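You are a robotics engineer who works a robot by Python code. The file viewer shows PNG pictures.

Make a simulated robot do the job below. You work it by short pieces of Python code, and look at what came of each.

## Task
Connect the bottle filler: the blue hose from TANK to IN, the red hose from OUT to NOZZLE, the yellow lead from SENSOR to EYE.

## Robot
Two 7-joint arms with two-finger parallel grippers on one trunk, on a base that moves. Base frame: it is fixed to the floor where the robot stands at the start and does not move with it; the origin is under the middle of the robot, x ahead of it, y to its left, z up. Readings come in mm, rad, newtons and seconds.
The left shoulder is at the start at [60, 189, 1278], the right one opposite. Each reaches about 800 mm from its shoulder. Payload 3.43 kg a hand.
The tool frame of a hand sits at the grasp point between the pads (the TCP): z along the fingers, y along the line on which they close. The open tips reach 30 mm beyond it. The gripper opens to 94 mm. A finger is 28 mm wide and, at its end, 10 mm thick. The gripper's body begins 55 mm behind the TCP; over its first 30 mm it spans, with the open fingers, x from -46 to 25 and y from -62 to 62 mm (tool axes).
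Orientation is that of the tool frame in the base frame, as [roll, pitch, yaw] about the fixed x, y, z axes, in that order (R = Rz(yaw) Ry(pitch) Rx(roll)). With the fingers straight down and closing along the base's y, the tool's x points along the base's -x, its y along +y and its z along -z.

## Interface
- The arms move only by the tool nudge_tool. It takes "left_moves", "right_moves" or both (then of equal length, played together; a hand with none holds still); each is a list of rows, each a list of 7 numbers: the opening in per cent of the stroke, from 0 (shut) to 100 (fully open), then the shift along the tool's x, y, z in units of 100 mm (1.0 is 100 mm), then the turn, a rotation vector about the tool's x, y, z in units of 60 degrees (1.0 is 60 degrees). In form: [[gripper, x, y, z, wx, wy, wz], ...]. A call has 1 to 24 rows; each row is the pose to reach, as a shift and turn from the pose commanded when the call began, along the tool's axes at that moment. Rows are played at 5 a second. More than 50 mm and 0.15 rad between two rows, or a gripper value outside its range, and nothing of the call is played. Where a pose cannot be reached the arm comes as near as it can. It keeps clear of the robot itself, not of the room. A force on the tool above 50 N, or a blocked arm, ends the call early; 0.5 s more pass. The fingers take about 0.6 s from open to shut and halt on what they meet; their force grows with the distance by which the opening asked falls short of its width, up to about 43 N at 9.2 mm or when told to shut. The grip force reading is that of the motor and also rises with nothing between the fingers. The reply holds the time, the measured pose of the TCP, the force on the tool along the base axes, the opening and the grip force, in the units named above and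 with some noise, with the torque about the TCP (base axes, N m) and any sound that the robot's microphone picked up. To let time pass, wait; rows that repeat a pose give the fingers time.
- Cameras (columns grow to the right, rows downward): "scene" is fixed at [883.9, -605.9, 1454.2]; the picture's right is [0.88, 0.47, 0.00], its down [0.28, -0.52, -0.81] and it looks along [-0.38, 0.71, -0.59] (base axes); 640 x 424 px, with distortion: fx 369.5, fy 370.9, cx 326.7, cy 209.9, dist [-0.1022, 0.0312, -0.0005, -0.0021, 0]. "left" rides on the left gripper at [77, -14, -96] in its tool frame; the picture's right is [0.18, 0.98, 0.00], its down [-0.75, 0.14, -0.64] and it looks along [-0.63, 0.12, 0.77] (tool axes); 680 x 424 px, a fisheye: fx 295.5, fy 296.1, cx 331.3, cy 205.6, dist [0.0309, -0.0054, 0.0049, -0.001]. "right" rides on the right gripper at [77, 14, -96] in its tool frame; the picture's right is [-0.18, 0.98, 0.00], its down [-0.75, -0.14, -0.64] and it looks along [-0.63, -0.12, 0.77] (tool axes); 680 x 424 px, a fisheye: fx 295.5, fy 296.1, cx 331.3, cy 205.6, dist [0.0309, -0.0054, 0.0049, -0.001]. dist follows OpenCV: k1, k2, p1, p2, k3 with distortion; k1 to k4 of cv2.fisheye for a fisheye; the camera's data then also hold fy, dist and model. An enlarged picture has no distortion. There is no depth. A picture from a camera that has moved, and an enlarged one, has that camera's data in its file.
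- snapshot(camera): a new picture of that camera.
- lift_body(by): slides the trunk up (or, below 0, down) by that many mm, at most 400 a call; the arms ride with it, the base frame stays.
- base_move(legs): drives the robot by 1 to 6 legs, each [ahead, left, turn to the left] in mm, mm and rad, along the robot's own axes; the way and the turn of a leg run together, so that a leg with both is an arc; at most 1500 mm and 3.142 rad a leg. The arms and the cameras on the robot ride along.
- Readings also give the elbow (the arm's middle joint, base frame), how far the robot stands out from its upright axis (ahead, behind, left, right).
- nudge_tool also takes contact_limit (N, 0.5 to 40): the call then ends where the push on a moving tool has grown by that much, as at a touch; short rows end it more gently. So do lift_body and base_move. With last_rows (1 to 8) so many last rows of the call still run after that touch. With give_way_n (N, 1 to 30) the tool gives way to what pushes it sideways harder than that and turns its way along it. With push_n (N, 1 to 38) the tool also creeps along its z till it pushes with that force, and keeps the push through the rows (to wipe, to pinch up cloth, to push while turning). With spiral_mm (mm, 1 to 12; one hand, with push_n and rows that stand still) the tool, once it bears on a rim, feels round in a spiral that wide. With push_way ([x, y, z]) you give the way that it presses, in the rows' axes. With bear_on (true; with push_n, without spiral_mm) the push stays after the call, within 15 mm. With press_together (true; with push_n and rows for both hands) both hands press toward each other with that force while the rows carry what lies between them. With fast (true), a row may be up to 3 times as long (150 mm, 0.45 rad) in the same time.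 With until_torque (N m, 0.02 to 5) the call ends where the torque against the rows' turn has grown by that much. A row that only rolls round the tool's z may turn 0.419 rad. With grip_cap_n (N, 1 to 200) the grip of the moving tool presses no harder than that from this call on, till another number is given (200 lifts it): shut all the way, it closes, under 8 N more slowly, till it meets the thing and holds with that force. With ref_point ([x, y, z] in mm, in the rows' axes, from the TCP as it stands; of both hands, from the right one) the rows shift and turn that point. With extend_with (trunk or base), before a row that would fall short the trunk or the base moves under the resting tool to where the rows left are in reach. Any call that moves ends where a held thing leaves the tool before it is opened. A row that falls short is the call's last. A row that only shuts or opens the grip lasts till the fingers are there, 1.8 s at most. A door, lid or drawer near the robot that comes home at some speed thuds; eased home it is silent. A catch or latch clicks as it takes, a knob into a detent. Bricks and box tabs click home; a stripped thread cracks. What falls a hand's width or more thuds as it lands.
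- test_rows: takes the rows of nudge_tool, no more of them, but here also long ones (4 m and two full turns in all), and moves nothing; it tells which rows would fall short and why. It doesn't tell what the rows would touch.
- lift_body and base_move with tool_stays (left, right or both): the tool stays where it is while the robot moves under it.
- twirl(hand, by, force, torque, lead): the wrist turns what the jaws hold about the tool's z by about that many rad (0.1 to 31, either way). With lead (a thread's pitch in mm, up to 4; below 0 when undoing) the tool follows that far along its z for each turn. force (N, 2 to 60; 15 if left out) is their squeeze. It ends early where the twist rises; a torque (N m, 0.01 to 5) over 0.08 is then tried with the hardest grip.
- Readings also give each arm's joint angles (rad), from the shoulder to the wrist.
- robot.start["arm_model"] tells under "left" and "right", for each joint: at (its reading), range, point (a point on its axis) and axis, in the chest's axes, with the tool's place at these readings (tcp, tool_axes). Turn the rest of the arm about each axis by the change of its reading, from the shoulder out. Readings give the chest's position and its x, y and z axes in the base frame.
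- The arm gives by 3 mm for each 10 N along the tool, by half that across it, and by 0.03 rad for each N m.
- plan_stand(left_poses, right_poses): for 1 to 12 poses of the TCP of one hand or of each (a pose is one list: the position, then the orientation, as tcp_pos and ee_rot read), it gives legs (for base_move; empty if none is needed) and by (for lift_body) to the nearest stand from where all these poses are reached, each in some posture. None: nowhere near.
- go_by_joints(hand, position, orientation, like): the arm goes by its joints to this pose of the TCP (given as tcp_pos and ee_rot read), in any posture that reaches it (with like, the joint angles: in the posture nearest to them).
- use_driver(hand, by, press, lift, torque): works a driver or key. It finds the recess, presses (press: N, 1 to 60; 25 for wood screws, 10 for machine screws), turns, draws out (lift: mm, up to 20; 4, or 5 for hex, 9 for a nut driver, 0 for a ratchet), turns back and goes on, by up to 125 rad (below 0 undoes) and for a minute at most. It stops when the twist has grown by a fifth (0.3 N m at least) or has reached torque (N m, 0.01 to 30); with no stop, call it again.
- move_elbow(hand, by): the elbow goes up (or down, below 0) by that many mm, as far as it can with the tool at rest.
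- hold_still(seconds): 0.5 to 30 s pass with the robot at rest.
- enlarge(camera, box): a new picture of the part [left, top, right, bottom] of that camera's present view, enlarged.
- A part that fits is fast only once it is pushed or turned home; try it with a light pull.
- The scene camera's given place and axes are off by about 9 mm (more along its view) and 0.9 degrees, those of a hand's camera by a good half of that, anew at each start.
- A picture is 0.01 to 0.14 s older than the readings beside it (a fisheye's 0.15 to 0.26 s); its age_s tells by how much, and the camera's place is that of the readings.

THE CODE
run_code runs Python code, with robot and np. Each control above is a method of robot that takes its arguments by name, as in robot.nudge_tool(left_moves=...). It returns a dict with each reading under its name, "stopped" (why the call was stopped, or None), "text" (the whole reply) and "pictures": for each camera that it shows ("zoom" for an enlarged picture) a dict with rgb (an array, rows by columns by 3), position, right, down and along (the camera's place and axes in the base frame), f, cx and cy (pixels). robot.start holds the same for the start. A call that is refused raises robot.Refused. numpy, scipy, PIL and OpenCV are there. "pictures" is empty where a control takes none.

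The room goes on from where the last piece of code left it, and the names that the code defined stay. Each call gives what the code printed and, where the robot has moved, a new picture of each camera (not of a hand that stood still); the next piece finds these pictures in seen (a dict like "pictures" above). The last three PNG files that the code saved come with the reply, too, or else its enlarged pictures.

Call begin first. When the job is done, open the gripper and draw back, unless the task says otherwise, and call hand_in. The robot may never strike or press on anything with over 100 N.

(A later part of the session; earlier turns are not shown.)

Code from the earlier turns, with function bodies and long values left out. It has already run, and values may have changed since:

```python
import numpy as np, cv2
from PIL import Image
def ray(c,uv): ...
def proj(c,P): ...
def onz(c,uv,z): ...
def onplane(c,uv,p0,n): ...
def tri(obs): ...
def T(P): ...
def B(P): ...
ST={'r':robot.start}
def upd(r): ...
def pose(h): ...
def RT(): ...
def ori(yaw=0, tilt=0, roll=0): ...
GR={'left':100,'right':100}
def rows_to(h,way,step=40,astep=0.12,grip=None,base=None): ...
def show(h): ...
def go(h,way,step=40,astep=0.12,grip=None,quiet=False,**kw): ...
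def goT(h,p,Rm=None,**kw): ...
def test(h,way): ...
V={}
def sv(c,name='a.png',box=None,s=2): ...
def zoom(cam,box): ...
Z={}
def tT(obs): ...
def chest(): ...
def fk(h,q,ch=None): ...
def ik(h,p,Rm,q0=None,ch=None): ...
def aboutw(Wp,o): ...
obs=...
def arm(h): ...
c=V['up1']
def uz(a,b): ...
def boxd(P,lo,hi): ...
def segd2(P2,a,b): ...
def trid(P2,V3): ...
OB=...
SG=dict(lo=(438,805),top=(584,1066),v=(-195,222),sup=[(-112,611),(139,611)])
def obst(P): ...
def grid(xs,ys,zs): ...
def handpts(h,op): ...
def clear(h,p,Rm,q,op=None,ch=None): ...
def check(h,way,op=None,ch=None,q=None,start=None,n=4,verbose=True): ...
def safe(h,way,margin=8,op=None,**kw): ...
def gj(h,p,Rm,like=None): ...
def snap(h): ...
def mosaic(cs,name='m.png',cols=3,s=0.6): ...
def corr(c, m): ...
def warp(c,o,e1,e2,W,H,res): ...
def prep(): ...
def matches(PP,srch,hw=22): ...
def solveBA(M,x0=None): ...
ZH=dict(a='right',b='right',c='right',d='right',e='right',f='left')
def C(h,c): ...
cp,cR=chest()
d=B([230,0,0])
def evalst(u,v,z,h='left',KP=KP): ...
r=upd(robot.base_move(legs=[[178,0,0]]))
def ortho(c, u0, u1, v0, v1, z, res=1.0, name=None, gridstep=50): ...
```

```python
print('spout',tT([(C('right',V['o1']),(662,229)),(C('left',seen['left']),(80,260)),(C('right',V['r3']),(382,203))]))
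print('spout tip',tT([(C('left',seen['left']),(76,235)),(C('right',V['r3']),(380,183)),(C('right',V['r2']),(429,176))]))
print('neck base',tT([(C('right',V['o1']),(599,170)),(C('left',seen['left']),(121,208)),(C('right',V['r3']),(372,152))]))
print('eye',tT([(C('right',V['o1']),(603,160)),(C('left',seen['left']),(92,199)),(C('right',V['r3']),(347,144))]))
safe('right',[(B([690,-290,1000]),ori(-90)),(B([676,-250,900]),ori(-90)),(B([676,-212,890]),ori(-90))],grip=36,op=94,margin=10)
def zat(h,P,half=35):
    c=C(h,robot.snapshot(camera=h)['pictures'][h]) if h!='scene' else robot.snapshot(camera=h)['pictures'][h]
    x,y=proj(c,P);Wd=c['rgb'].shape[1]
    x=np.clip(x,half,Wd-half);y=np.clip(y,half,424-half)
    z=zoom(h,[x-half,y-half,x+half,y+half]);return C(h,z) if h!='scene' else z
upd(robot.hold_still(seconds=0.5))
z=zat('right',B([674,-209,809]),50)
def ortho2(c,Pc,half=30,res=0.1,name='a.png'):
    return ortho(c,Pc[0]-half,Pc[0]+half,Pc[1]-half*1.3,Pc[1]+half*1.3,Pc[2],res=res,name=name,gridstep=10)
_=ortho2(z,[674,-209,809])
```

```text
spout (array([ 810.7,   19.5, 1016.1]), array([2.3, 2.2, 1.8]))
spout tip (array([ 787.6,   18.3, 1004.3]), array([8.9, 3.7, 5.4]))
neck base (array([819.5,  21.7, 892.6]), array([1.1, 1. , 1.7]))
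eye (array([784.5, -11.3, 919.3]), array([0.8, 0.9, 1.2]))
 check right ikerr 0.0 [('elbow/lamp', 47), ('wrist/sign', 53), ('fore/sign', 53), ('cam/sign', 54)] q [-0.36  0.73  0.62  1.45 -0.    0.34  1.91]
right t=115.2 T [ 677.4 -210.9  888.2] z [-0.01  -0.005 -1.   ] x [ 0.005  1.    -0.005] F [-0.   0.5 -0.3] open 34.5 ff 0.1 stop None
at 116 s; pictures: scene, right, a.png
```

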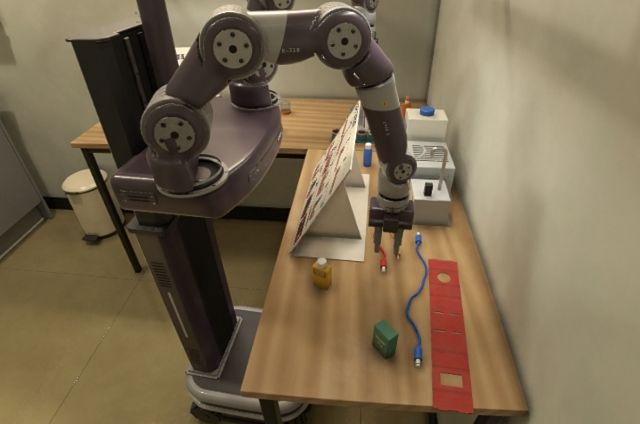

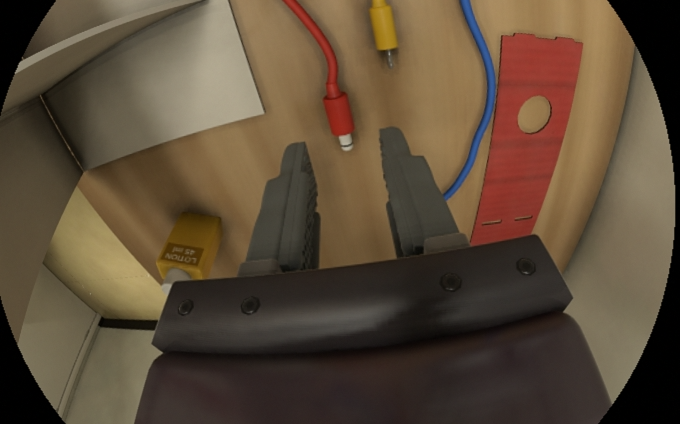

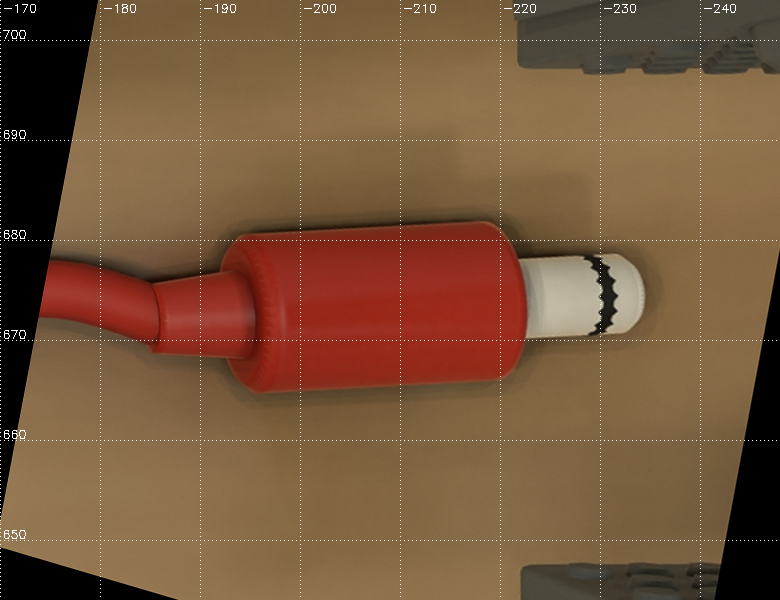

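```python
OB.update(neck=([772,8,885],[830,32,1026]),eye=([770,-24,885],[799,2,928]))
Rr=ori(-87.3)
safe('right',[(B([673.3,-205,842]),Rr)],grip=34)
r=go('right',[(B([673.3,-205,824]),Rr)],step=1.5,contact_limit=2.5);print(r['text'])
```

```text
check right ikerr 0.0 [('fore/sign', 37), ('wrist/sign', 51), ('body/amber', 67), ('body/support', 69)] q [-0.37  0.88  0.63  1.35  0.    0.28  1.88]
right t=116.7 T [ 672.4 -207.3  840.8] z [ 0.003 -0.005 -1.   ] x [-0.044  0.999 -0.005] F [-0.2  0.6  0.8] open 32.1 ff 0.1 stop None
right t=119.3 T [ 674.5 -206.2  831.3] z [ 0.     0.004 -1.   ] x [-0.045  0.999  0.004] F [0.2 0.3 0.7] open 32.1 ff 0.1 stop stopped in row 10 (right hand): the force on the tool changed by as much as was asked; the commanded pose now lies on the row's line, as far along as the tool got
clock: 119.3
left_tcp_pos: [422.5, 511.2, 1118.8]
left_ee_rot: [-3.137, -0.005, -2.798]
left_force: [0.0, 0.9, -0.2]
left_wrist_torque: [0.04, 0.03, -0.03]
left_opening: 94.3
left_finger_force: 0.1
left_joint angles: [0.874, 0.456, 0.035, 1.833, -0.002, 0.822, -0.862]
left_elbow: [342.3, 306.3, 1484.4]
right_tcp_pos: [704.4, 36.9, 831.3]
right_ee_rot: [3.141, -0.004, 1.965]
right_force: [0.1, 0.4, 0.7]
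right_wrist_torque: [0.02, 0.02, 0.01]
right_opening: 32.1
right_finger_force: 0.1
right_joint angles: [-0.368, 0.906, 0.634, 1.332, 0.019, 0.269, 1.857]
right_elbow: [621.7, -33.4, 1285.5]
right joints allow a turn about the tool's z of: [1.047, -4.887]
trunk travel left (down, up): [-791.0, 199.0]
robot x, y, heading: [286.9, -58.0, 0.334]
stands out: [475.0, 256.0, 557.0, 272.0]
chest position: [286.8, -55.0, 1218.9]
chest axes: [[0.9455, 0.3255, -0.0015], [-0.3255, 0.9455, -0.0013], [0.001, 0.0018, 1.0]]
stops so far: 5
stopped in row 10 (right hand): the force on the tool changed by as much as was asked; the commanded pose now lies on the row's line, as far along as the tool got
at 119 s; pictures: scene, right
```

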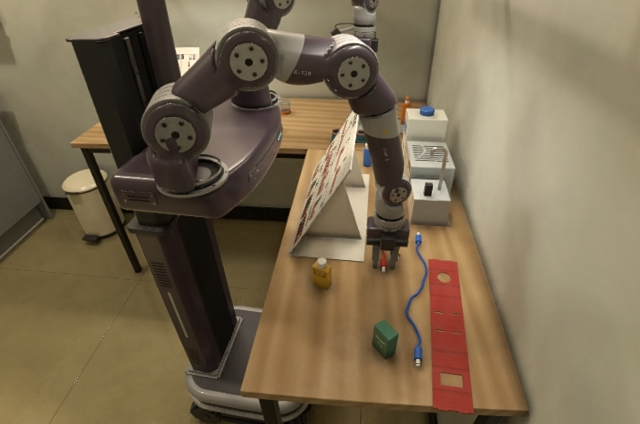

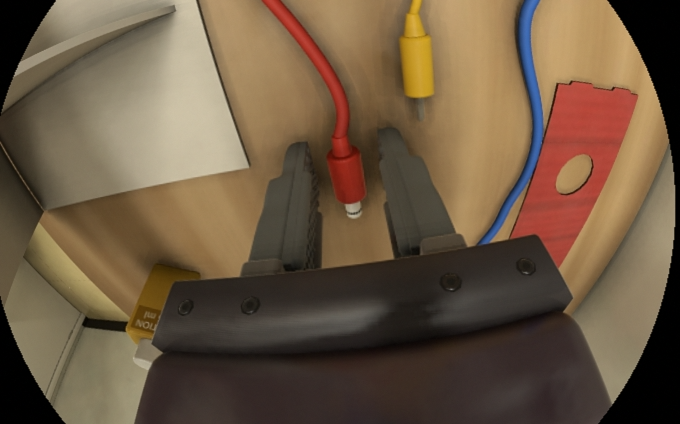

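```python
def grip(h,g,n=1,dz=0,**kw):
    GR[h]=g
    r=upd(robot.nudge_tool(**{h+'_moves':[[g,0,0,dz/100,0,0,0]]*n},**kw));show(h);return r
grip('right',0,n=2,dz=-0.5)
Z['grip_r']=zat('right',pose('right')[0]+[0,0,-22],50)
safe('right',[(B([672,-215,850]),Rr),(B([655,-300,850]),ori(-100))],step=15)
```

```text
right t=120.0 T [ 674.4 -205.7  831.4] z [-0.002  0.002 -1.   ] x [-0.045  0.999  0.002] F [-0.1  0.1  0.7] open 14.6 ff 43.0 stop None
 check right ikerr 0.0 [('fore/sign', 40), ('body/amber', 43), ('wrist/sign', 50), ('box/green', 65)] q [-0.14  0.76  0.71  1.5   0.    0.17  1.86]
right t=122.1 T [ 655.2 -298.8  849.8] z [-0.001  0.003 -1.   ] x [0.17  0.985 0.003] F [0.  0.1 0. ] open 14.6 ff 43.4 stop None
at 122 s; pictures: scene, right, 161_zoom.png
```

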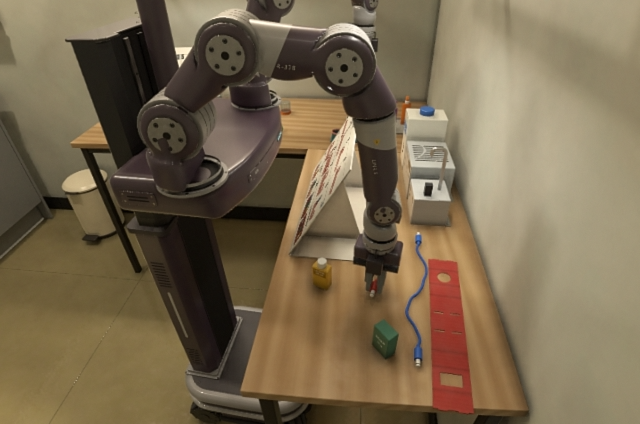

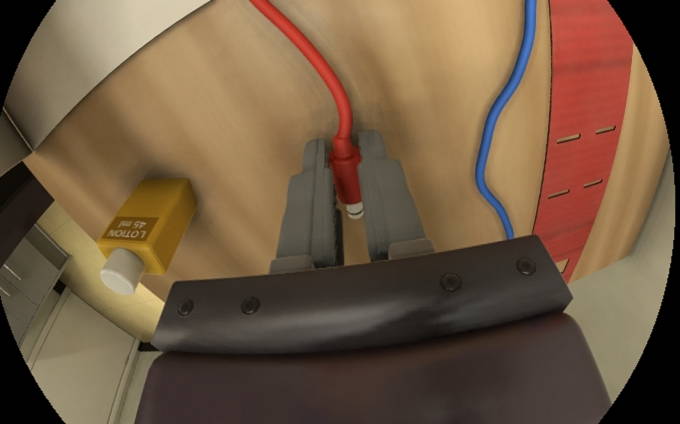

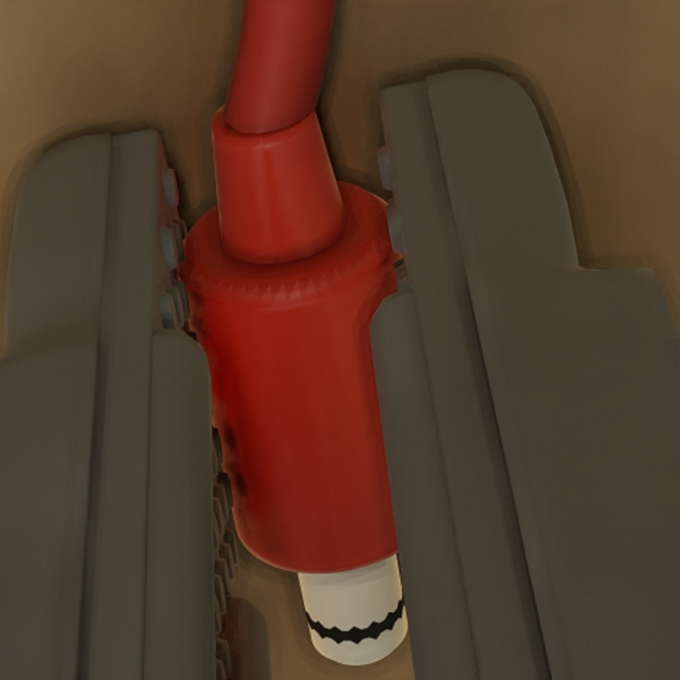

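```python
r=upd(robot.base_move(legs=[[-90,0,0]],tool_stays='right'));print(r['stopped']);show('right');arm('right')
assert not r['stopped']
OB['green']=([654,-470,800],[712,-412,880])
safe('right',[(B([610,-385,850]),ori(-112)),(B([555,-495,850]),ori(-116))],step=15)
V['t']=snap('left')
z=zoom('scene',[300,150,480,400])
```

```text
None
right t=124.6 T [ 655.4 -300.3  847.6] z [ 0.004  0.003 -1.   ] x [0.17  0.985 0.004] F [-0.3 -0.8 -0.7] open 14.6 ff 42.9 stop None
right q [-0.106  0.974  0.527  1.203  0.009  0.431  1.822]
[[218.0, -341.0, 1218.0], [349.0, -330.0, 1307.0], [509.0, -315.0, 1283.0], [577.0, -309.0, 1219.0], [654.0, -302.0, 1053.0]]
 check right ikerr 0.0 [('body/green', 25), ('box/green', 30), ('body/amber', 31), ('fing2/green', 36)] q [0.41 0.8  0.67 1.44 0.   0.23 1.6 ]
right t=128.8 T [ 554.  -495.   850.5] z [ 0.002 -0.002 -1.   ] x [ 0.435  0.901 -0.001] F [-0.7 -0.9 -0.4] open 14.6 ff 42.9 stop None
at 129 s; pictures: scene, right, left, 168_zoom.png
```

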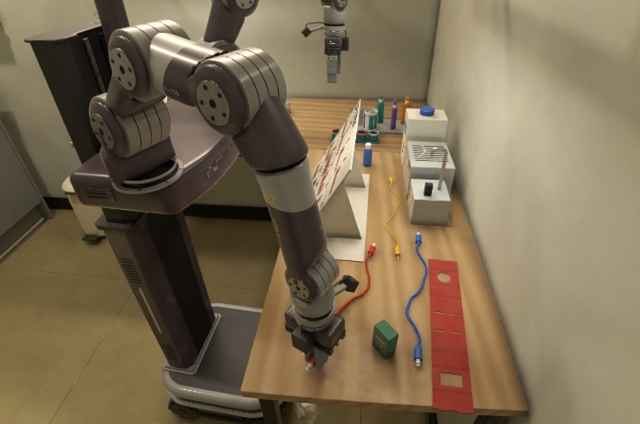

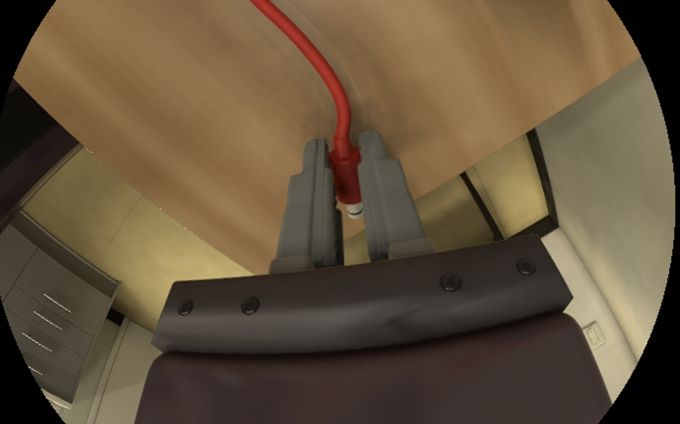

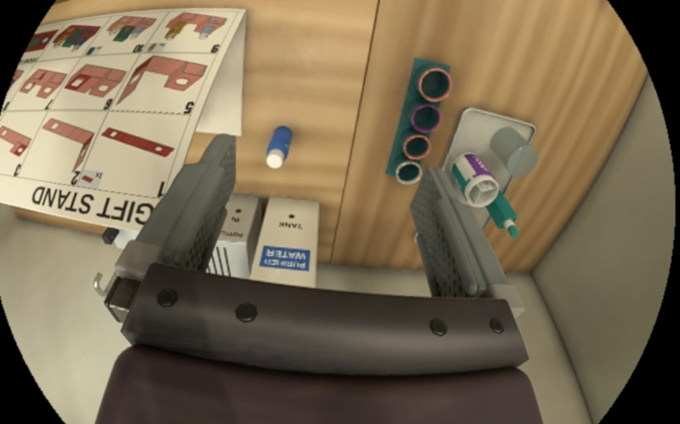

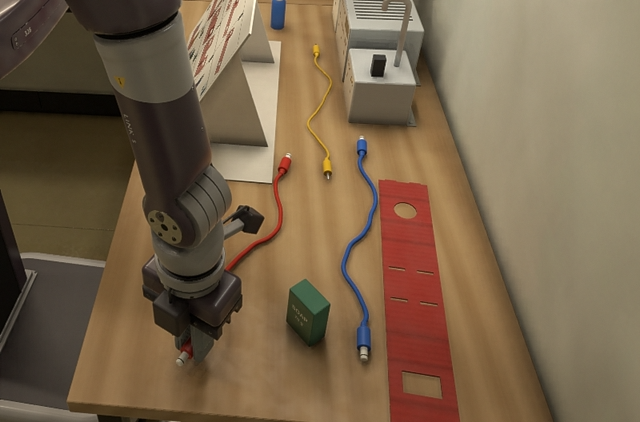

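```python
safe('right',[(B([565,-490,1010]),ori(-112))],step=20)
upd(robot.hold_still(seconds=1));show('right');print(ST['r']['right_wrist_torque'])
z=zoom('scene',[260,180,460,400])
```

```text
check right ikerr 0.0 [('body/green', 65), ('fing2/green', 81), ('fing/green', 82), ('cam/green', 86)] q [ 0.38  0.4   0.55  1.65 -0.    0.54  1.56]
right t=131.4 T [ 562.6 -488.1 1008.8] z [ 0.003 -0.    -1.   ] x [0.379 0.925 0.001] F [-0.4  0.5 -0.3] open 14.6 ff 43.6 stop None
right t=132.4 T [ 563.7 -488.5 1009.2] z [ 0.003 -0.    -1.   ] x [0.379 0.925 0.001] F [0.7 0.3 0. ] open 14.6 ff 43.3 stop None
[0.01, 0.03, 0.02]
at 132 s; pictures: scene, right, 172_zoom.png
```

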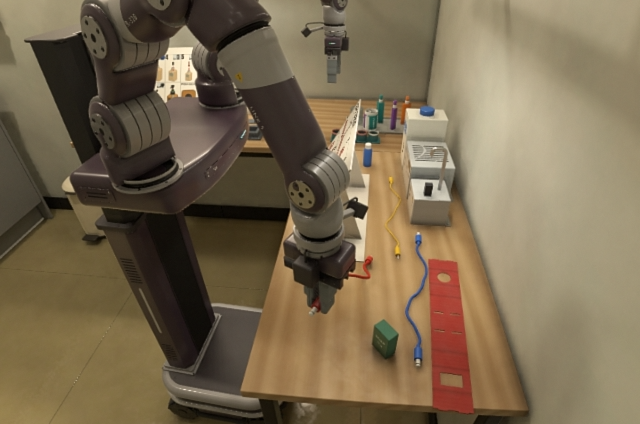

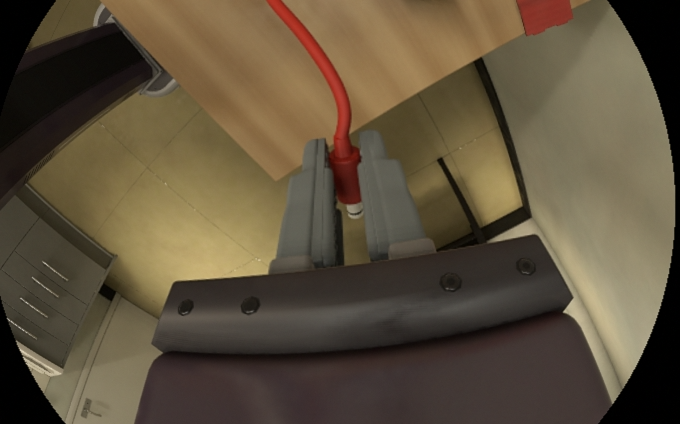

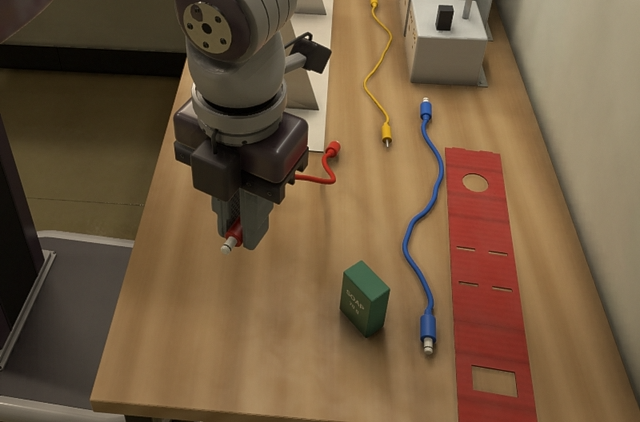

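```python
safe('right',[(B([600,-520,1100]),ori(-100))],step=20)
upd(robot.hold_still(seconds=2));show('right');print(ST['r']['right_wrist_torque'])
z=zoom('scene',[280,130,460,330])
```

```text
check right ikerr 0.0 [('elbow/lamp', 106), ('fore/lamp', 110), ('fing/green', 137), ('upper/lamp', 160)] q [ 0.41  0.39  0.38  1.51 -0.    0.86  1.31]
right t=134.0 T [ 600.8 -519.7 1102. ] z [-0.006  0.001 -1.   ] x [0.176 0.984 0.   ] F [ 0.5 -0.3 -0.4] open 14.6 ff 43.2 stop None
right t=136.0 T [ 600.8 -519.6 1101.5] z [-0.006  0.001 -1.   ] x [0.176 0.984 0.   ] F [-0.3 -0.5 -0.2] open 14.6 ff 43.2 stop None
[-0.03, 0.0, -0.01]
at 136 s; pictures: scene, right, 176_zoom.png
```

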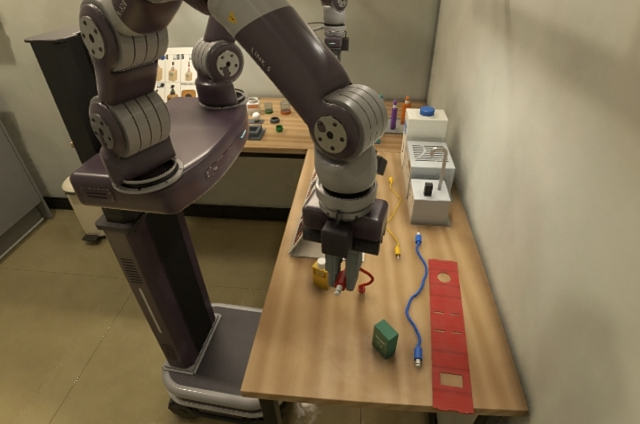

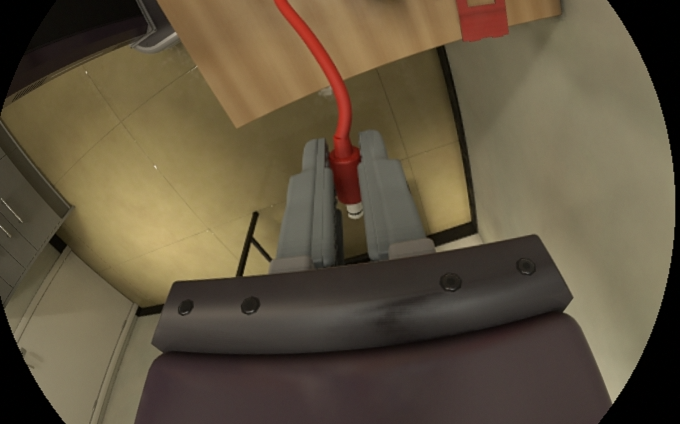

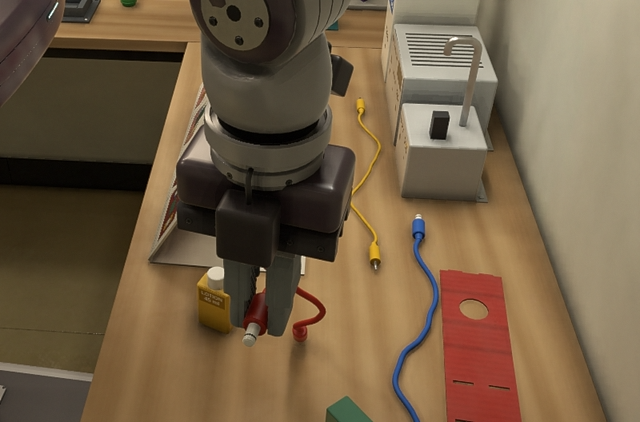

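```python
safe('right',[(B([590,-505,1000]),ori(-108)),(B([575,-495,900]),ori(-114)),(B([570,-495,845]),ori(-116))],step=14)
upd(robot.hold_still(seconds=0.5))
z=zoom('scene',[280,180,460,380])
```

```text
check right ikerr 0.0 [('body/green', 40), ('cam/green', 54), ('fing2/green', 64), ('fing/green', 65)] q [ 0.39  0.85  0.64  1.38 -0.    0.27  1.62]
right t=140.3 T [ 573.  -495.5  844. ] z [ 0.006  0.002 -1.   ] x [0.437 0.9   0.005] F [ 0.4 -0.6 -0.1] open 14.6 ff 43.0 stop None
at 141 s; pictures: scene, right, 180_zoom.png
```

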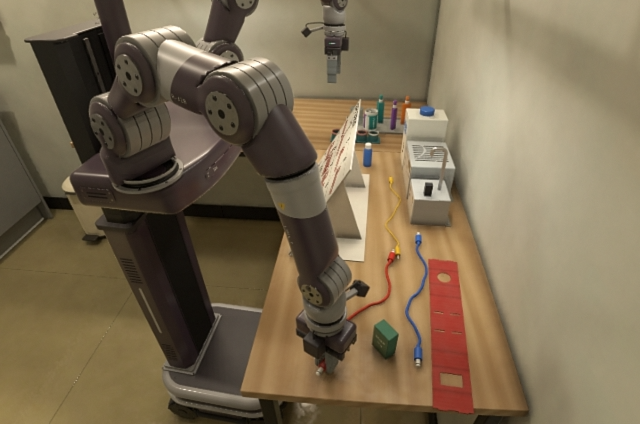

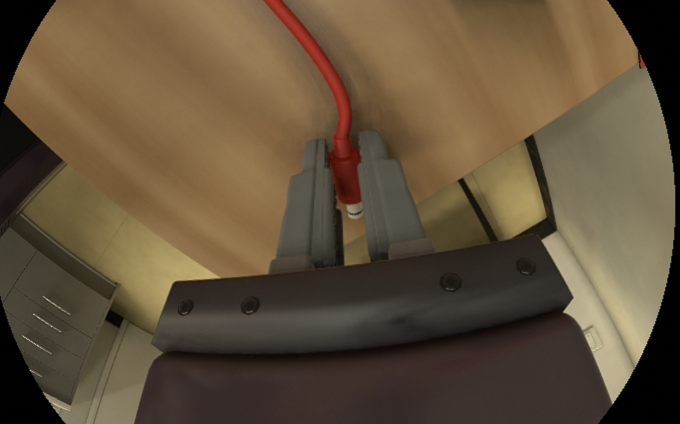

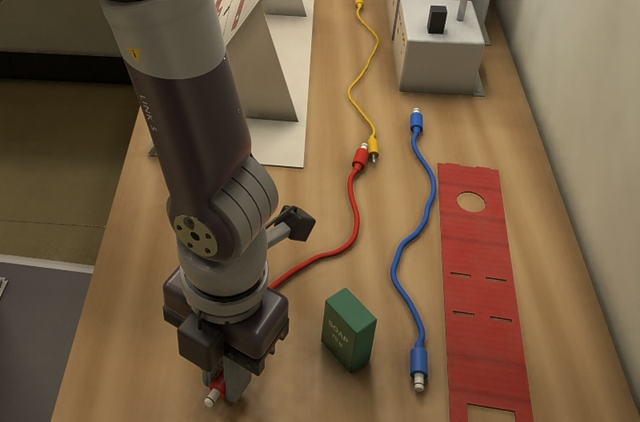

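```python
safe('right',[(B([540,-508,840]),ori(-113))],step=8)
r=go('right',[(B([540,-508,831.5]),ori(-113))],step=2,contact_limit=4)
grip('right',36,n=2)
safe('right',[(B([540,-508,900]),ori(-113))],step=20)
safe('right',[(B([640,-400,1020]),ori(0))],step=30,grip=60)
V['o2']=snap('right')
_=ortho(C('right',V['o2']),480,900,-580,50,809,res=0.55,name='b.png')
```

```text
check right ikerr 0.0 [('body/green', 50), ('cam/green', 58), ('fing2/green', 82), ('fing/green', 86)] q [ 0.45  0.81  0.69  1.44 -0.    0.2   1.5 ]
right t=142.3 T [ 538.8 -508.8  839.9] z [-0.005  0.002 -1.   ] x [0.393 0.92  0.   ] F [-0.   0.2 -0.9] open 14.6 ff 42.9 stop None
right t=143.7 T [ 540.3 -507.3  830.9] z [ 0.003 -0.005 -1.   ] x [ 0.386  0.923 -0.003] F [-0.3 -0.2  0.5] open 14.6 ff 43.3 stop None
right t=144.5 T [ 540.2 -507.2  831.2] z [ 0.003 -0.005 -1.   ] x [ 0.386  0.923 -0.003] F [-0.7  0.1 -0.2] open 33.4 ff 0.1 stop None
 check right ikerr 0.0 [('body/green', 67), ('cam/green', 78), ('fing2/green', 87), ('fing/green', 91)] q [ 0.45  0.63  0.66  1.56 -0.    0.28  1.5 ]
right t=145.9 T [ 541.  -509.5  899.9] z [ 0.002  0.    -1.   ] x [0.395 0.919 0.001] F [0.7 0.3 0.1] open 33.4 ff 0.0 stop None
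 check right ikerr 0.0 [('fing/green', 58), ('fing2/green', 76), ('body/green', 96), ('elbow/lamp', 99)] q [ 0.12  0.53  0.46  1.47 -0.    0.68 -0.13]
right t=149.6 T [ 639.1 -398.2 1019.4] z [-0.009  0.001 -1.   ] x [-1.    -0.004  0.009] F [-0.4 -0.1 -0.3] open 56.5 ff 0.1 stop None
at 150 s; pictures: scene, right, b.png
```

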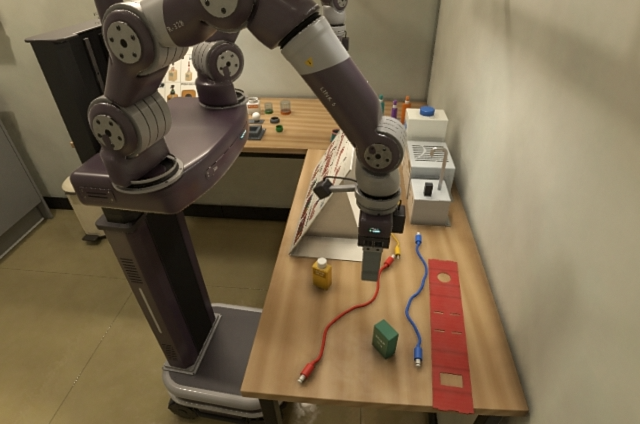

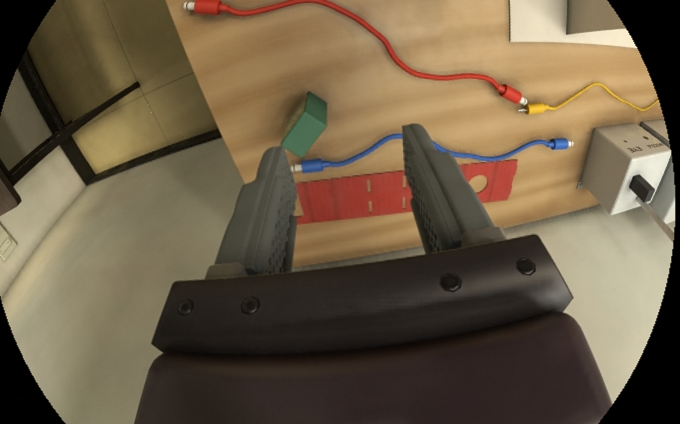

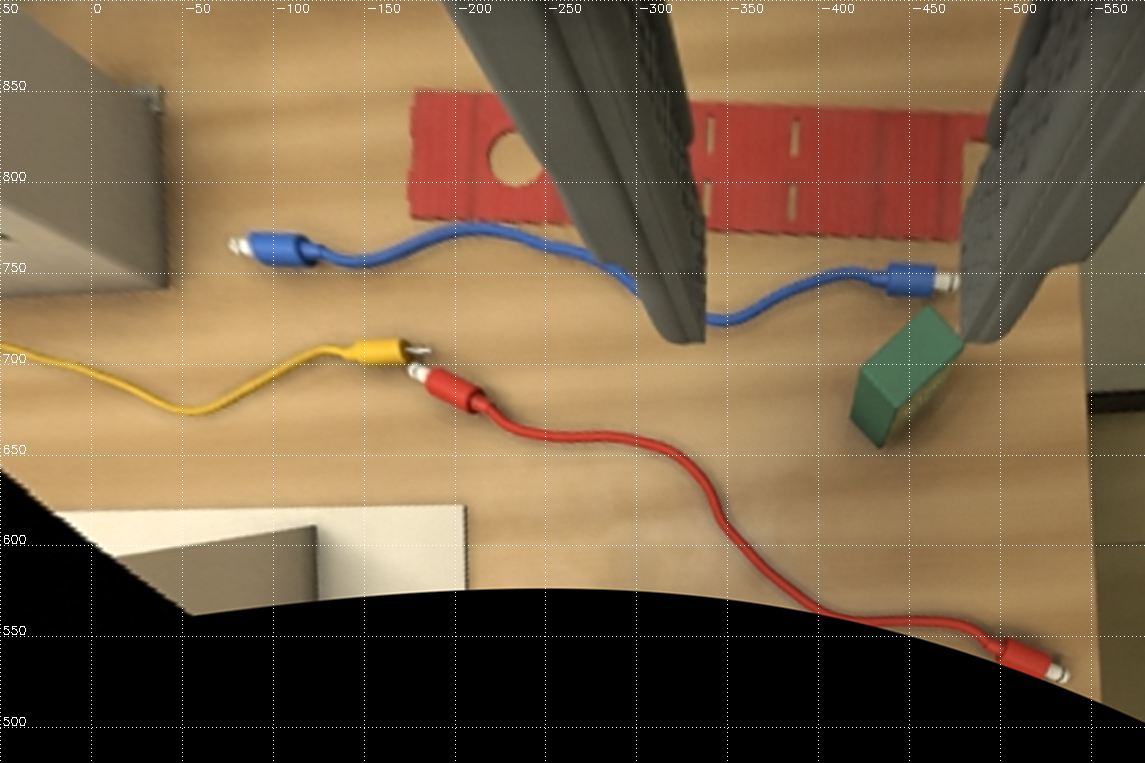

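```python
safe('left',[(B([600,370,1080]),ori(-45)),(B([607,330,1010]),ori(-90)),(B([607,290,945]),ori(-90))],grip=60,op=94)
c=C('left',snap('left'));V['bot1']=c
z=zat('left',B([606,286,860]),70);Z['bot1']=z
arm('left')
```

```text
check left ikerr 2.7 [('box/sign', 22), ('wrist/sign', 35), ('fing/bottle', 45), ('body/sign', 46)] q [ 0.6   1.04 -0.07  1.61  0.    0.56 -2.16]
Traceback (most recent call last):
  File "code45", line 2, in <module>
    safe('left',[(B([600,370,1080]),ori(-45)),(B([607,330,1010]),ori(-90)),(B([607,290,945]),ori(-90))],grip=60,op=94)
    ~~~~^^^^^^^^^^^^^^^^^^^^^^^^^^^^^^^^^^^^^^^^^^^^^^^^^^^^^^^^^^^^^^^^^^^^^^^^^^^^^^^^^^^^^^^^^^^^^^^^^^^^^^^^^^^^^^
  File "code28", line 50, in safe
    if d<margin or e>2: raise RuntimeError('not safe: %.0f %.1f'%(d,e))
                        ^^^^^^^^^^^^^^^^^^^^^^^^^^^^^^^^^^^^^^^^^^^^^^^
RuntimeError: not safe: 22 2.7
at 150 s; pictures: none, as the robot has not moved
```

```python
safe('left',[(B([550,360,1030]),ori(-60)),(B([600,330,975]),ori(-90)),(B([607,290,945]),ori(-90))],grip=60,op=94,astep=0.13)
c=C('left',snap('left'));V['bot1']=c
z=zat('left',B([606,286,860]),70);Z['bot1']=z
arm('left')
```

```text
check left ikerr 0.0 [('box/sign', 22), ('wrist/sign', 35), ('fing/bottle', 45), ('body/sign', 46)] q [ 0.6   0.95  0.11  1.51  0.    0.57 -2.16]
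left t=153.8 T [604.4 290.1 944.2] z [-0.001 -0.001 -1.   ] x [-0.003  1.    -0.001] F [ 0.2 -0.6  0.6] open 56.2 ff 0.0 stop None
left q [ 0.604  0.92   0.152  1.506  0.002  0.562 -2.155]
[[223.0, 37.0, 1220.0], [329.0, 106.0, 1316.0], [458.0, 193.0, 1362.0], [521.0, 235.0, 1307.0], [603.0, 289.0, 1152.0]]
at 154 s; pictures: scene, left, 194_zoom.png
```

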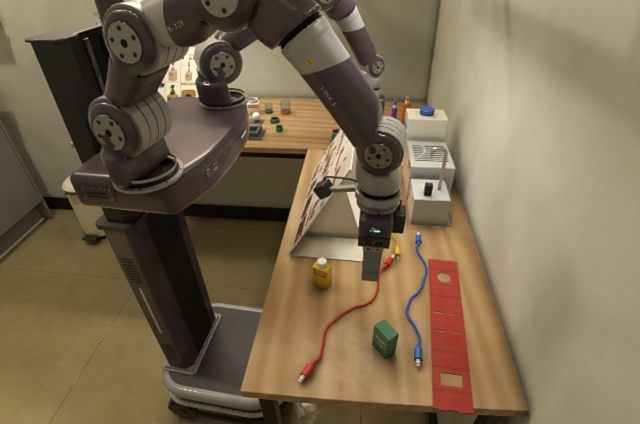

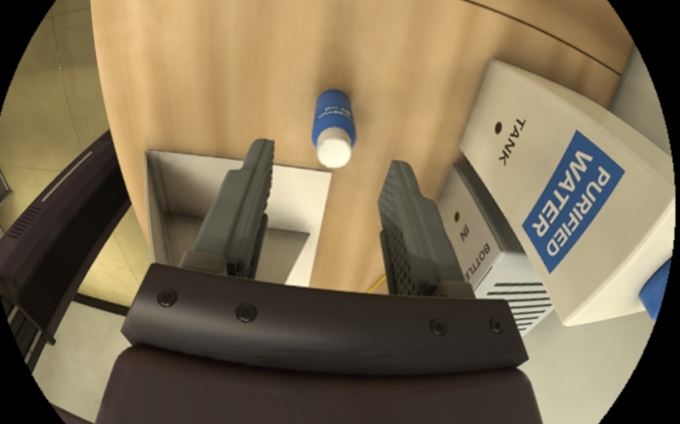

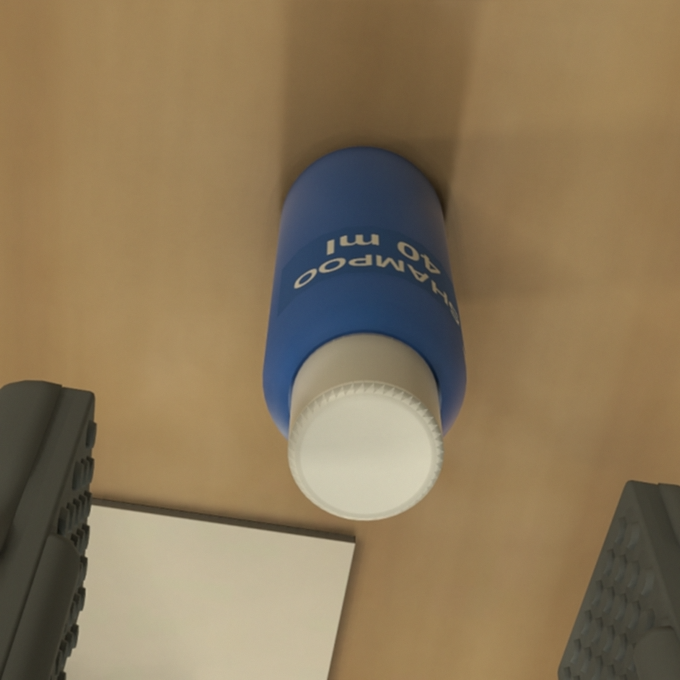

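```python
z=Z['bot1']
print('cap',tT([(z,(366,452)),(C('left',Z['f']),(484,134)),(C('right',Z['c']),(363,375))]))
print('base',T(onz(z,(362,147),801)),T(onz(z,(281,215),801)),T(onz(z,(446,215),801)))
print('capw',T(onz(z,(289,452),882)),T(onz(z,(443,452),882)))
print('corner',T(onz(z,(355,540),803)))
zt=zat('left',B([727,317,852]),30);zi=zat('left',B([731,227,852]),30)
Z['tank1']=zt;Z['in1']=zi
```

```text
cap (array([607.3, 285.9, 882.6]), array([1.9, 1.1, 2.6]))
base [606.411 299.929 801.   ] [594.236 285.385 801.   ] [623.785 291.05  801.   ]
capw [598.911 282.951 882.   ] [619.511 286.888 882.   ]
corner [620.646 220.196 803.   ]
at 154 s; pictures: 197_zoom.png, 199_zoom.png
```

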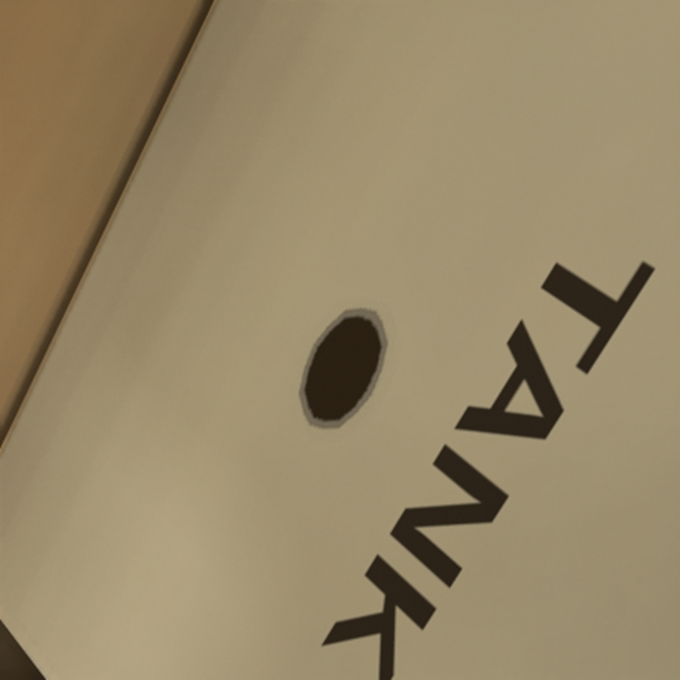

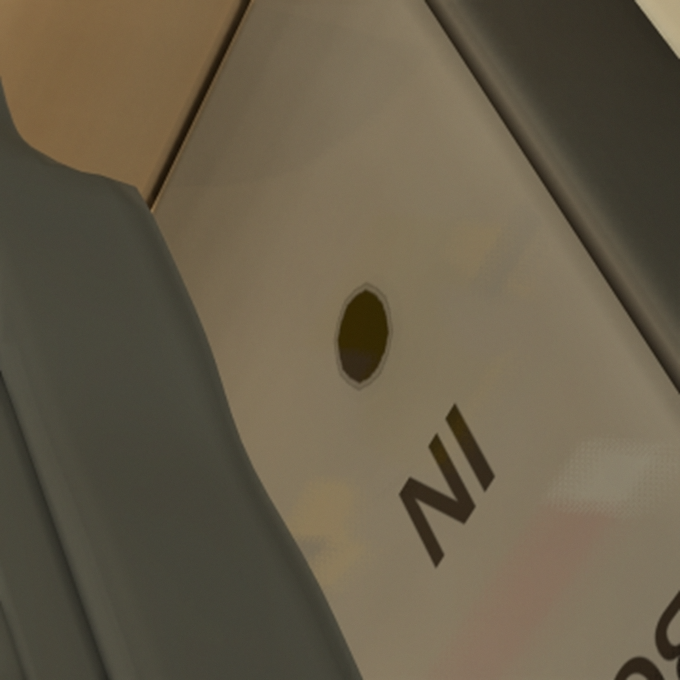

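```python
HO={'TANK':[(Z['tank1'],(343.5,368.5))],'IN':[(Z['in1'],(363,336))]}
for k in ['TANK','IN','SENSOR','OUT','NOZZLE','EYE']:
    HO.setdefault(k,[]);HO[k]+=[(C(ZH[a],Z[a]),uv) for a,uv in obs[k]];print(k,tT(HO[k]))
BOT=OB.pop('bottle')
Rb=ori(-90)
safe('left',[(B([608.5,285.5,925]),Rb)])
r=safe('left',[(B([608.5,285.5,862]),Rb)],step=10,contact_limit=3)
assert not r['stopped']
grip('left',0,n=2,grip_cap_n=15)
BOTPOSE=pose('left');print(T(BOTPOSE[0]))
safe('left',[(B([608.5,285.5,885]),Rb)],step=8,op=28)
```

```text
TANK (array([727. , 317.3, 852.9]), array([1.4, 2. , 0.6]))
IN (array([731.9, 227.6, 852. ]), array([1.8, 0.9, 1.7, 0.5, 1.2]))
SENSOR (array([735. , 172.2, 850.9]), array([1.1, 1.3, 0.8]))
OUT (array([738. , 117.1, 850.3]), array([0.8, 1. , 0.8]))
NOZZLE (array([742.4,  43.1, 849.5]), array([1. , 1.2, 0.6]))
EYE (array([738. , -10.2, 868.7]), array([0.2, 0.2, 0.4]))
 check left ikerr 0.0 [('box/sign', 22), ('wrist/sign', 30), ('body/sign', 42), ('fore/sign', 51)] q [ 0.59  0.98  0.16  1.47  0.    0.54 -2.15]
left t=155.0 T [608.6 284.8 924. ] z [-0.002 -0.001 -1.   ] x [ 0.005  1.    -0.001] F [-0.6 -0.3  0.2] open 56.2 ff 0.1 stop None
 check left ikerr 0.0 [('fore/sign', 22), ('box/sign', 30), ('wrist/sign', 30), ('body/sign', 41)] q [ 0.59  1.14  0.18  1.36  0.    0.46 -2.15]
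left t=158.0 T [609.3 285.9 862.1] z [-0.002 -0.001 -1.   ] x [-0.004  1.    -0.001] F [ 0.1 -0.6 -0.4] open 56.2 ff 0.1 stop None
left t=160.5 T [609.5 286.2 863.2] z [-0.004 -0.001 -1.   ] x [-0.004  1.    -0.001] F [-0.1  0.4  1.4] open 29.2 ff 13.1 stop None
[609.54  286.184 863.2  ]
 check left ikerr 0.0 [('fore/sign', 30), ('wrist/sign', 30), ('box/sign', 37), ('body/sign', 42)] q [ 0.59  1.07  0.18  1.4   0.    0.49 -2.15]
left t=161.6 T [607.5 284.8 883.6] z [ 0.002  0.001 -1.   ] x [0.006 1.    0.001] F [-1.   0.5 -0.9] open 29.2 ff 12.2 stop None
at 162 s; pictures: scene, left
```

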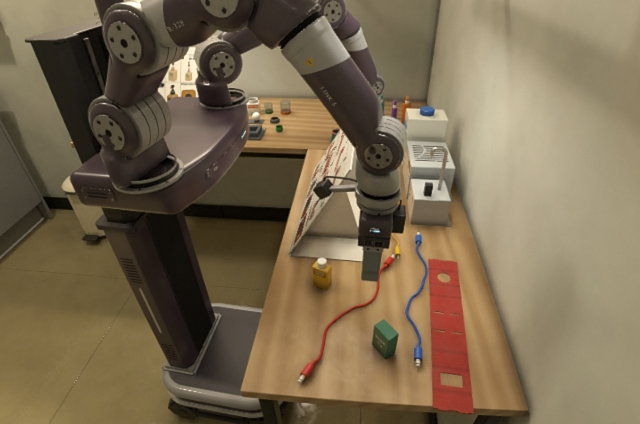

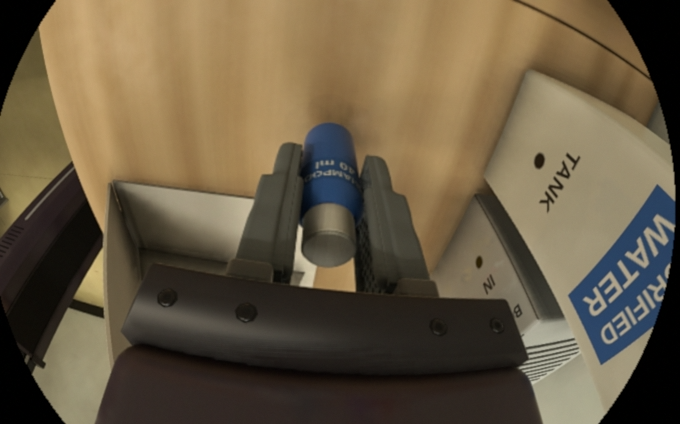

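```python
safe('left',[(B([590,315,885]),Rb),(B([470,320,885]),Rb),(B([470,320,870]),Rb)],step=15,op=28)
r=go('left',[(B([470,320,858]),Rb)],step=1,contact_limit=2.5)
upd(robot.hold_still(seconds=0.5));show('left')
```

```text
check left ikerr 0.0 [('fore/sign', 40), ('box/sign', 41), ('wrist/sign', 41), ('body/sign', 56)] q [ 0.87  0.92  0.34  1.69  0.01  0.2  -2.43]
left t=164.6 T [471.8 319.7 869.1] z [ 0.001  0.003 -1.   ] x [-0.003  1.     0.003] F [ 0.7  0.8 -0.8] open 29.2 ff 12.3 stop None
left t=167.4 T [470.4 319.4 862. ] z [ 0.001  0.003 -1.   ] x [-0.003  1.     0.003] F [-0.8  0.1 -0.2] open 29.2 ff 12.4 stop stopped in row 11 (left hand): the force on the tool changed by as much as was asked; the commanded pose now lies on the row's line, as far along as the tool got
left t=167.9 T [470.4 319.4 862. ] z [ 0.001  0.003 -1.   ] x [-0.003  1.     0.003] F [-0.1 -0.9  0.7] open 29.2 ff 11.9 stop None
at 168 s; pictures: scene, left
```

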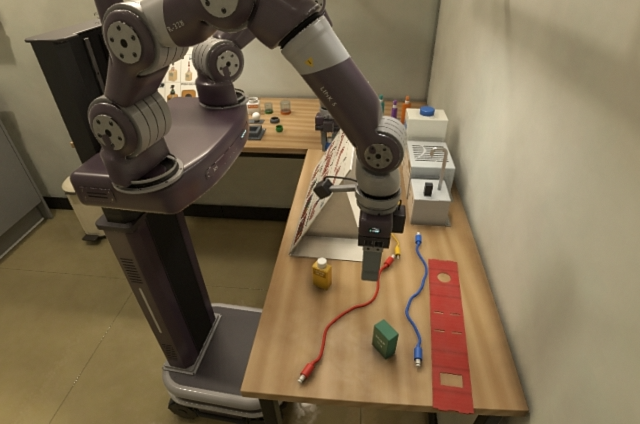

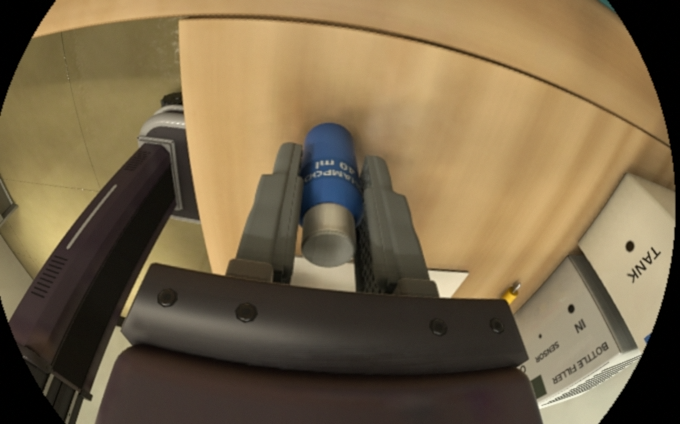

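```python
grip('left',60,n=3,grip_cap_n=200)
BOTASIDE=pose('left')
safe('left',[(B([470,320,950]),Rb)],step=15)
OB['bottle']=([454,304,800],[486,336,885])
V['t']=snap('left');sv(V['t'],s=1)
safe('left',[(B([530,345,1010]),ori(-45)),(B([600,345,1030]),ori(0))],astep=0.13)
r=upd(robot.base_move(legs=[[90,0,0]],tool_stays='both'));print(r['stopped'],T([*r['robot x, y, heading'][:2],0]),r['robot x, y, heading'])
show('left');show('right');arm('left');arm('right')
```

```text
left t=168.8 T [469.7 320.4 862.5] z [-0.001  0.001 -1.   ] x [-0.003  1.     0.001] F [-0.6 -0.1 -0.2] open 56.3 ff 0.2 stop None
 check left ikerr 0.0 [('box/sign', 54), ('body/sign', 76), ('fing/sign', 84), ('fing2/sign', 84)] q [ 0.87  0.69  0.31  1.81  0.    0.33 -2.43]
left t=170.5 T [467.9 318.8 949.4] z [-0.001  0.001 -1.   ] x [0.003 1.    0.001] F [-0.3 -0.3  0. ] open 56.3 ff 0.1 stop None
 check left ikerr 0.0 [('fing/bottle', 44), ('body/sign', 59), ('box/sign', 69), ('fing2/bottle', 76)] q [ 0.7   0.84  0.08  1.41  0.    0.82 -0.69]
left t=174.1 T [ 601.4  347.1 1032.3] z [-0.006 -0.002 -1.   ] x [-1.    -0.009  0.006] F [-0.   0.2  0.5] open 56.3 ff 0.0 stop None
None [ 247.129 -152.841    0.   ] [284.5, -59.1, 0.336]
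left t=176.7 T [ 600.4  346.9 1030.2] z [-0.003 -0.    -1.   ] x [-1.    -0.002  0.003] F [ 0.3 -0.5  0.3] open 56.3 ff 0.1 stop None
right t=176.7 T [ 638.8 -398.4 1020.1] z [-0.007  0.002 -1.   ] x [-1.     0.     0.007] F [-0.3  0.   0.3] open 56.5 ff 0.0 stop None
left q [ 0.841  0.614  0.208  1.67   0.     0.651 -0.822]
[[312.0, 35.0, 1220.0], [374.0, 102.0, 1350.0], [469.0, 204.0, 1433.0], [523.0, 263.0, 1385.0], [599.0, 345.0, 1238.0]]
right q [ 0.159  0.262  0.597  1.806  0.003  0.483 -0.178]
[[305.0, -343.0, 1220.0], [345.0, -350.0, 1373.0], [486.0, -375.0, 1451.0], [556.0, -388.0, 1390.0], [639.0, -403.0, 1226.0]]
at 177 s; pictures: scene, left, a.png
```

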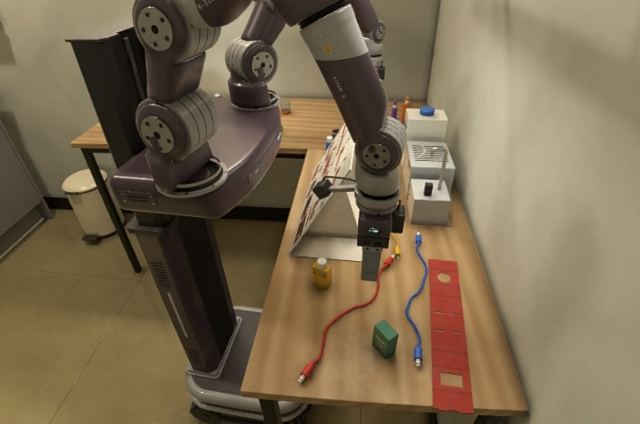

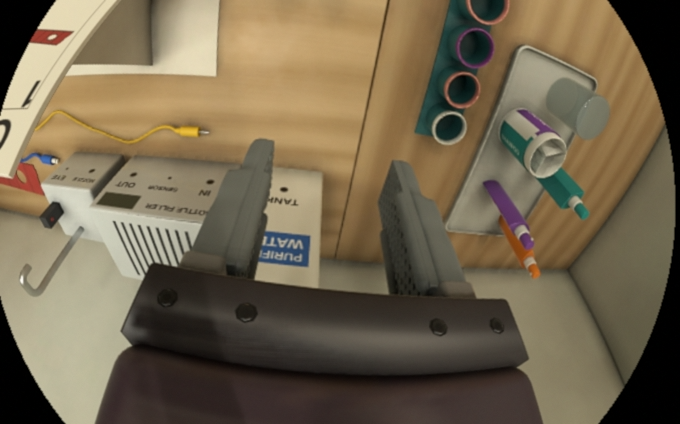

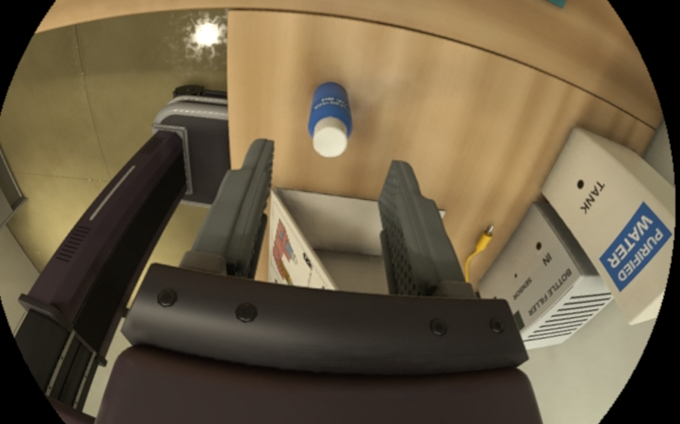

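```python
PORT={'TANK':[727,317.3,852.5],'IN':[731.9,227.6,852],'SENSOR':[735,172.2,851],'OUT':[738,117.1,851],'NOZZLE':[742.4,43.1,850],'EYE':[745.5,-10,850]}
PR={'TANK':4.5,'IN':4.5,'SENSOR':2,'OUT':4.5,'NOZZLE':4.5,'EYE':2}
def findhole(z,k):
    g=cv2.GaussianBlur(cv2.cvtColor(z['rgb'],cv2.COLOR_RGB2GRAY),(0,0),1.5).astype(float)
    uv=proj(z,B(PORT[k]));x,y=uv.astype(int)
    rp=np.linalg.norm(proj(z,B(np.array(PORT[k])+[0,PR[k],0]))-uv);R_=int(rp*(2.2 if PR[k]>3 else 3.5))
    y0,x0=max(0,y-R_),max(0,x-R_);sub=g[y0:y+R_,x0:x+R_];bg=np.median(sub);th=(bg+np.percentile(sub,1))/2
    n,lab,st,cen=cv2.connectedComponentsWithStats((g<th).astype(np.uint8))
    best=min([i for i in range(1,n) if st[i,4]>0.5*rp*rp],key=lambda i:np.linalg.norm(cen[i]-uv))
    return cen[best],st[best,4]/(np.pi*rp*rp),st[best,2]/(2*rp)
HO2={k:[] for k in PORT};crops=[]
def survey(h,ks):
    upd(robot.hold_still(seconds=0.5))
    for k in ks:
        z=zat(h,B(PORT[k]),30)
        try: uv,a,w=findhole(z,k)
        except Exception as e: print(k,'fail');continue
        HO2[k].append((z,uv));im=z['rgb'].copy();cv2.drawMarker(im,tuple(int(t) for t in uv),(255,0,0),0,30,3);cv2.putText(im,k,(10,60),0,2,(255,255,0),3);crops.append({'rgb':im})
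        print(k,'area %.2f w %.2f'%(a,w),T(onplane(z,uv,B(PORT[k]),ori(3.3)[:,0])).round(1))
safe('left',[(B([630,317,920]),ori(0))],grip=100);survey('left',['TANK'])
safe('left',[(B([660,300,890]),ori(-20,10))]);survey('left',['TANK','IN'])
mosaic(crops,s=0.35,cols=4)
```

```text
check left ikerr 0.0 [('body/sign', 46), ('box/tank', 48), ('wrist/tank', 65), ('cam/sign', 66)] q [ 0.74  0.87  0.29  1.55  0.    0.44 -0.73]
left t=178.2 T [631.3 315.6 920.8] z [-0.004 -0.    -1.   ] x [-1.    -0.003  0.004] F [-0.3 -0.2  0.4] open 94.3 ff 0.1 stop None
TANK area 0.78 w 1.04 [727.  317.  851.1]
 check left ikerr 0.0 [('box/tank', 21), ('fing/tank', 27), ('fing2/tank', 30), ('body/tank', 31)] q [ 0.74  0.88  0.43  1.44  0.47  0.35 -1.51]
left t=180.0 T [659.5 300.1 889.8] z [ 0.17  -0.06  -0.984] x [-0.924  0.338 -0.18 ] F [0.1 0.3 0.6] open 94.3 ff 0.1 stop None
TANK area 0.84 w 1.02 [727.  316.9 850.9]
IN area 0.85 w 0.99 [731.9 227.2 850.4]
at 180 s; pictures: scene, left, m.png
```

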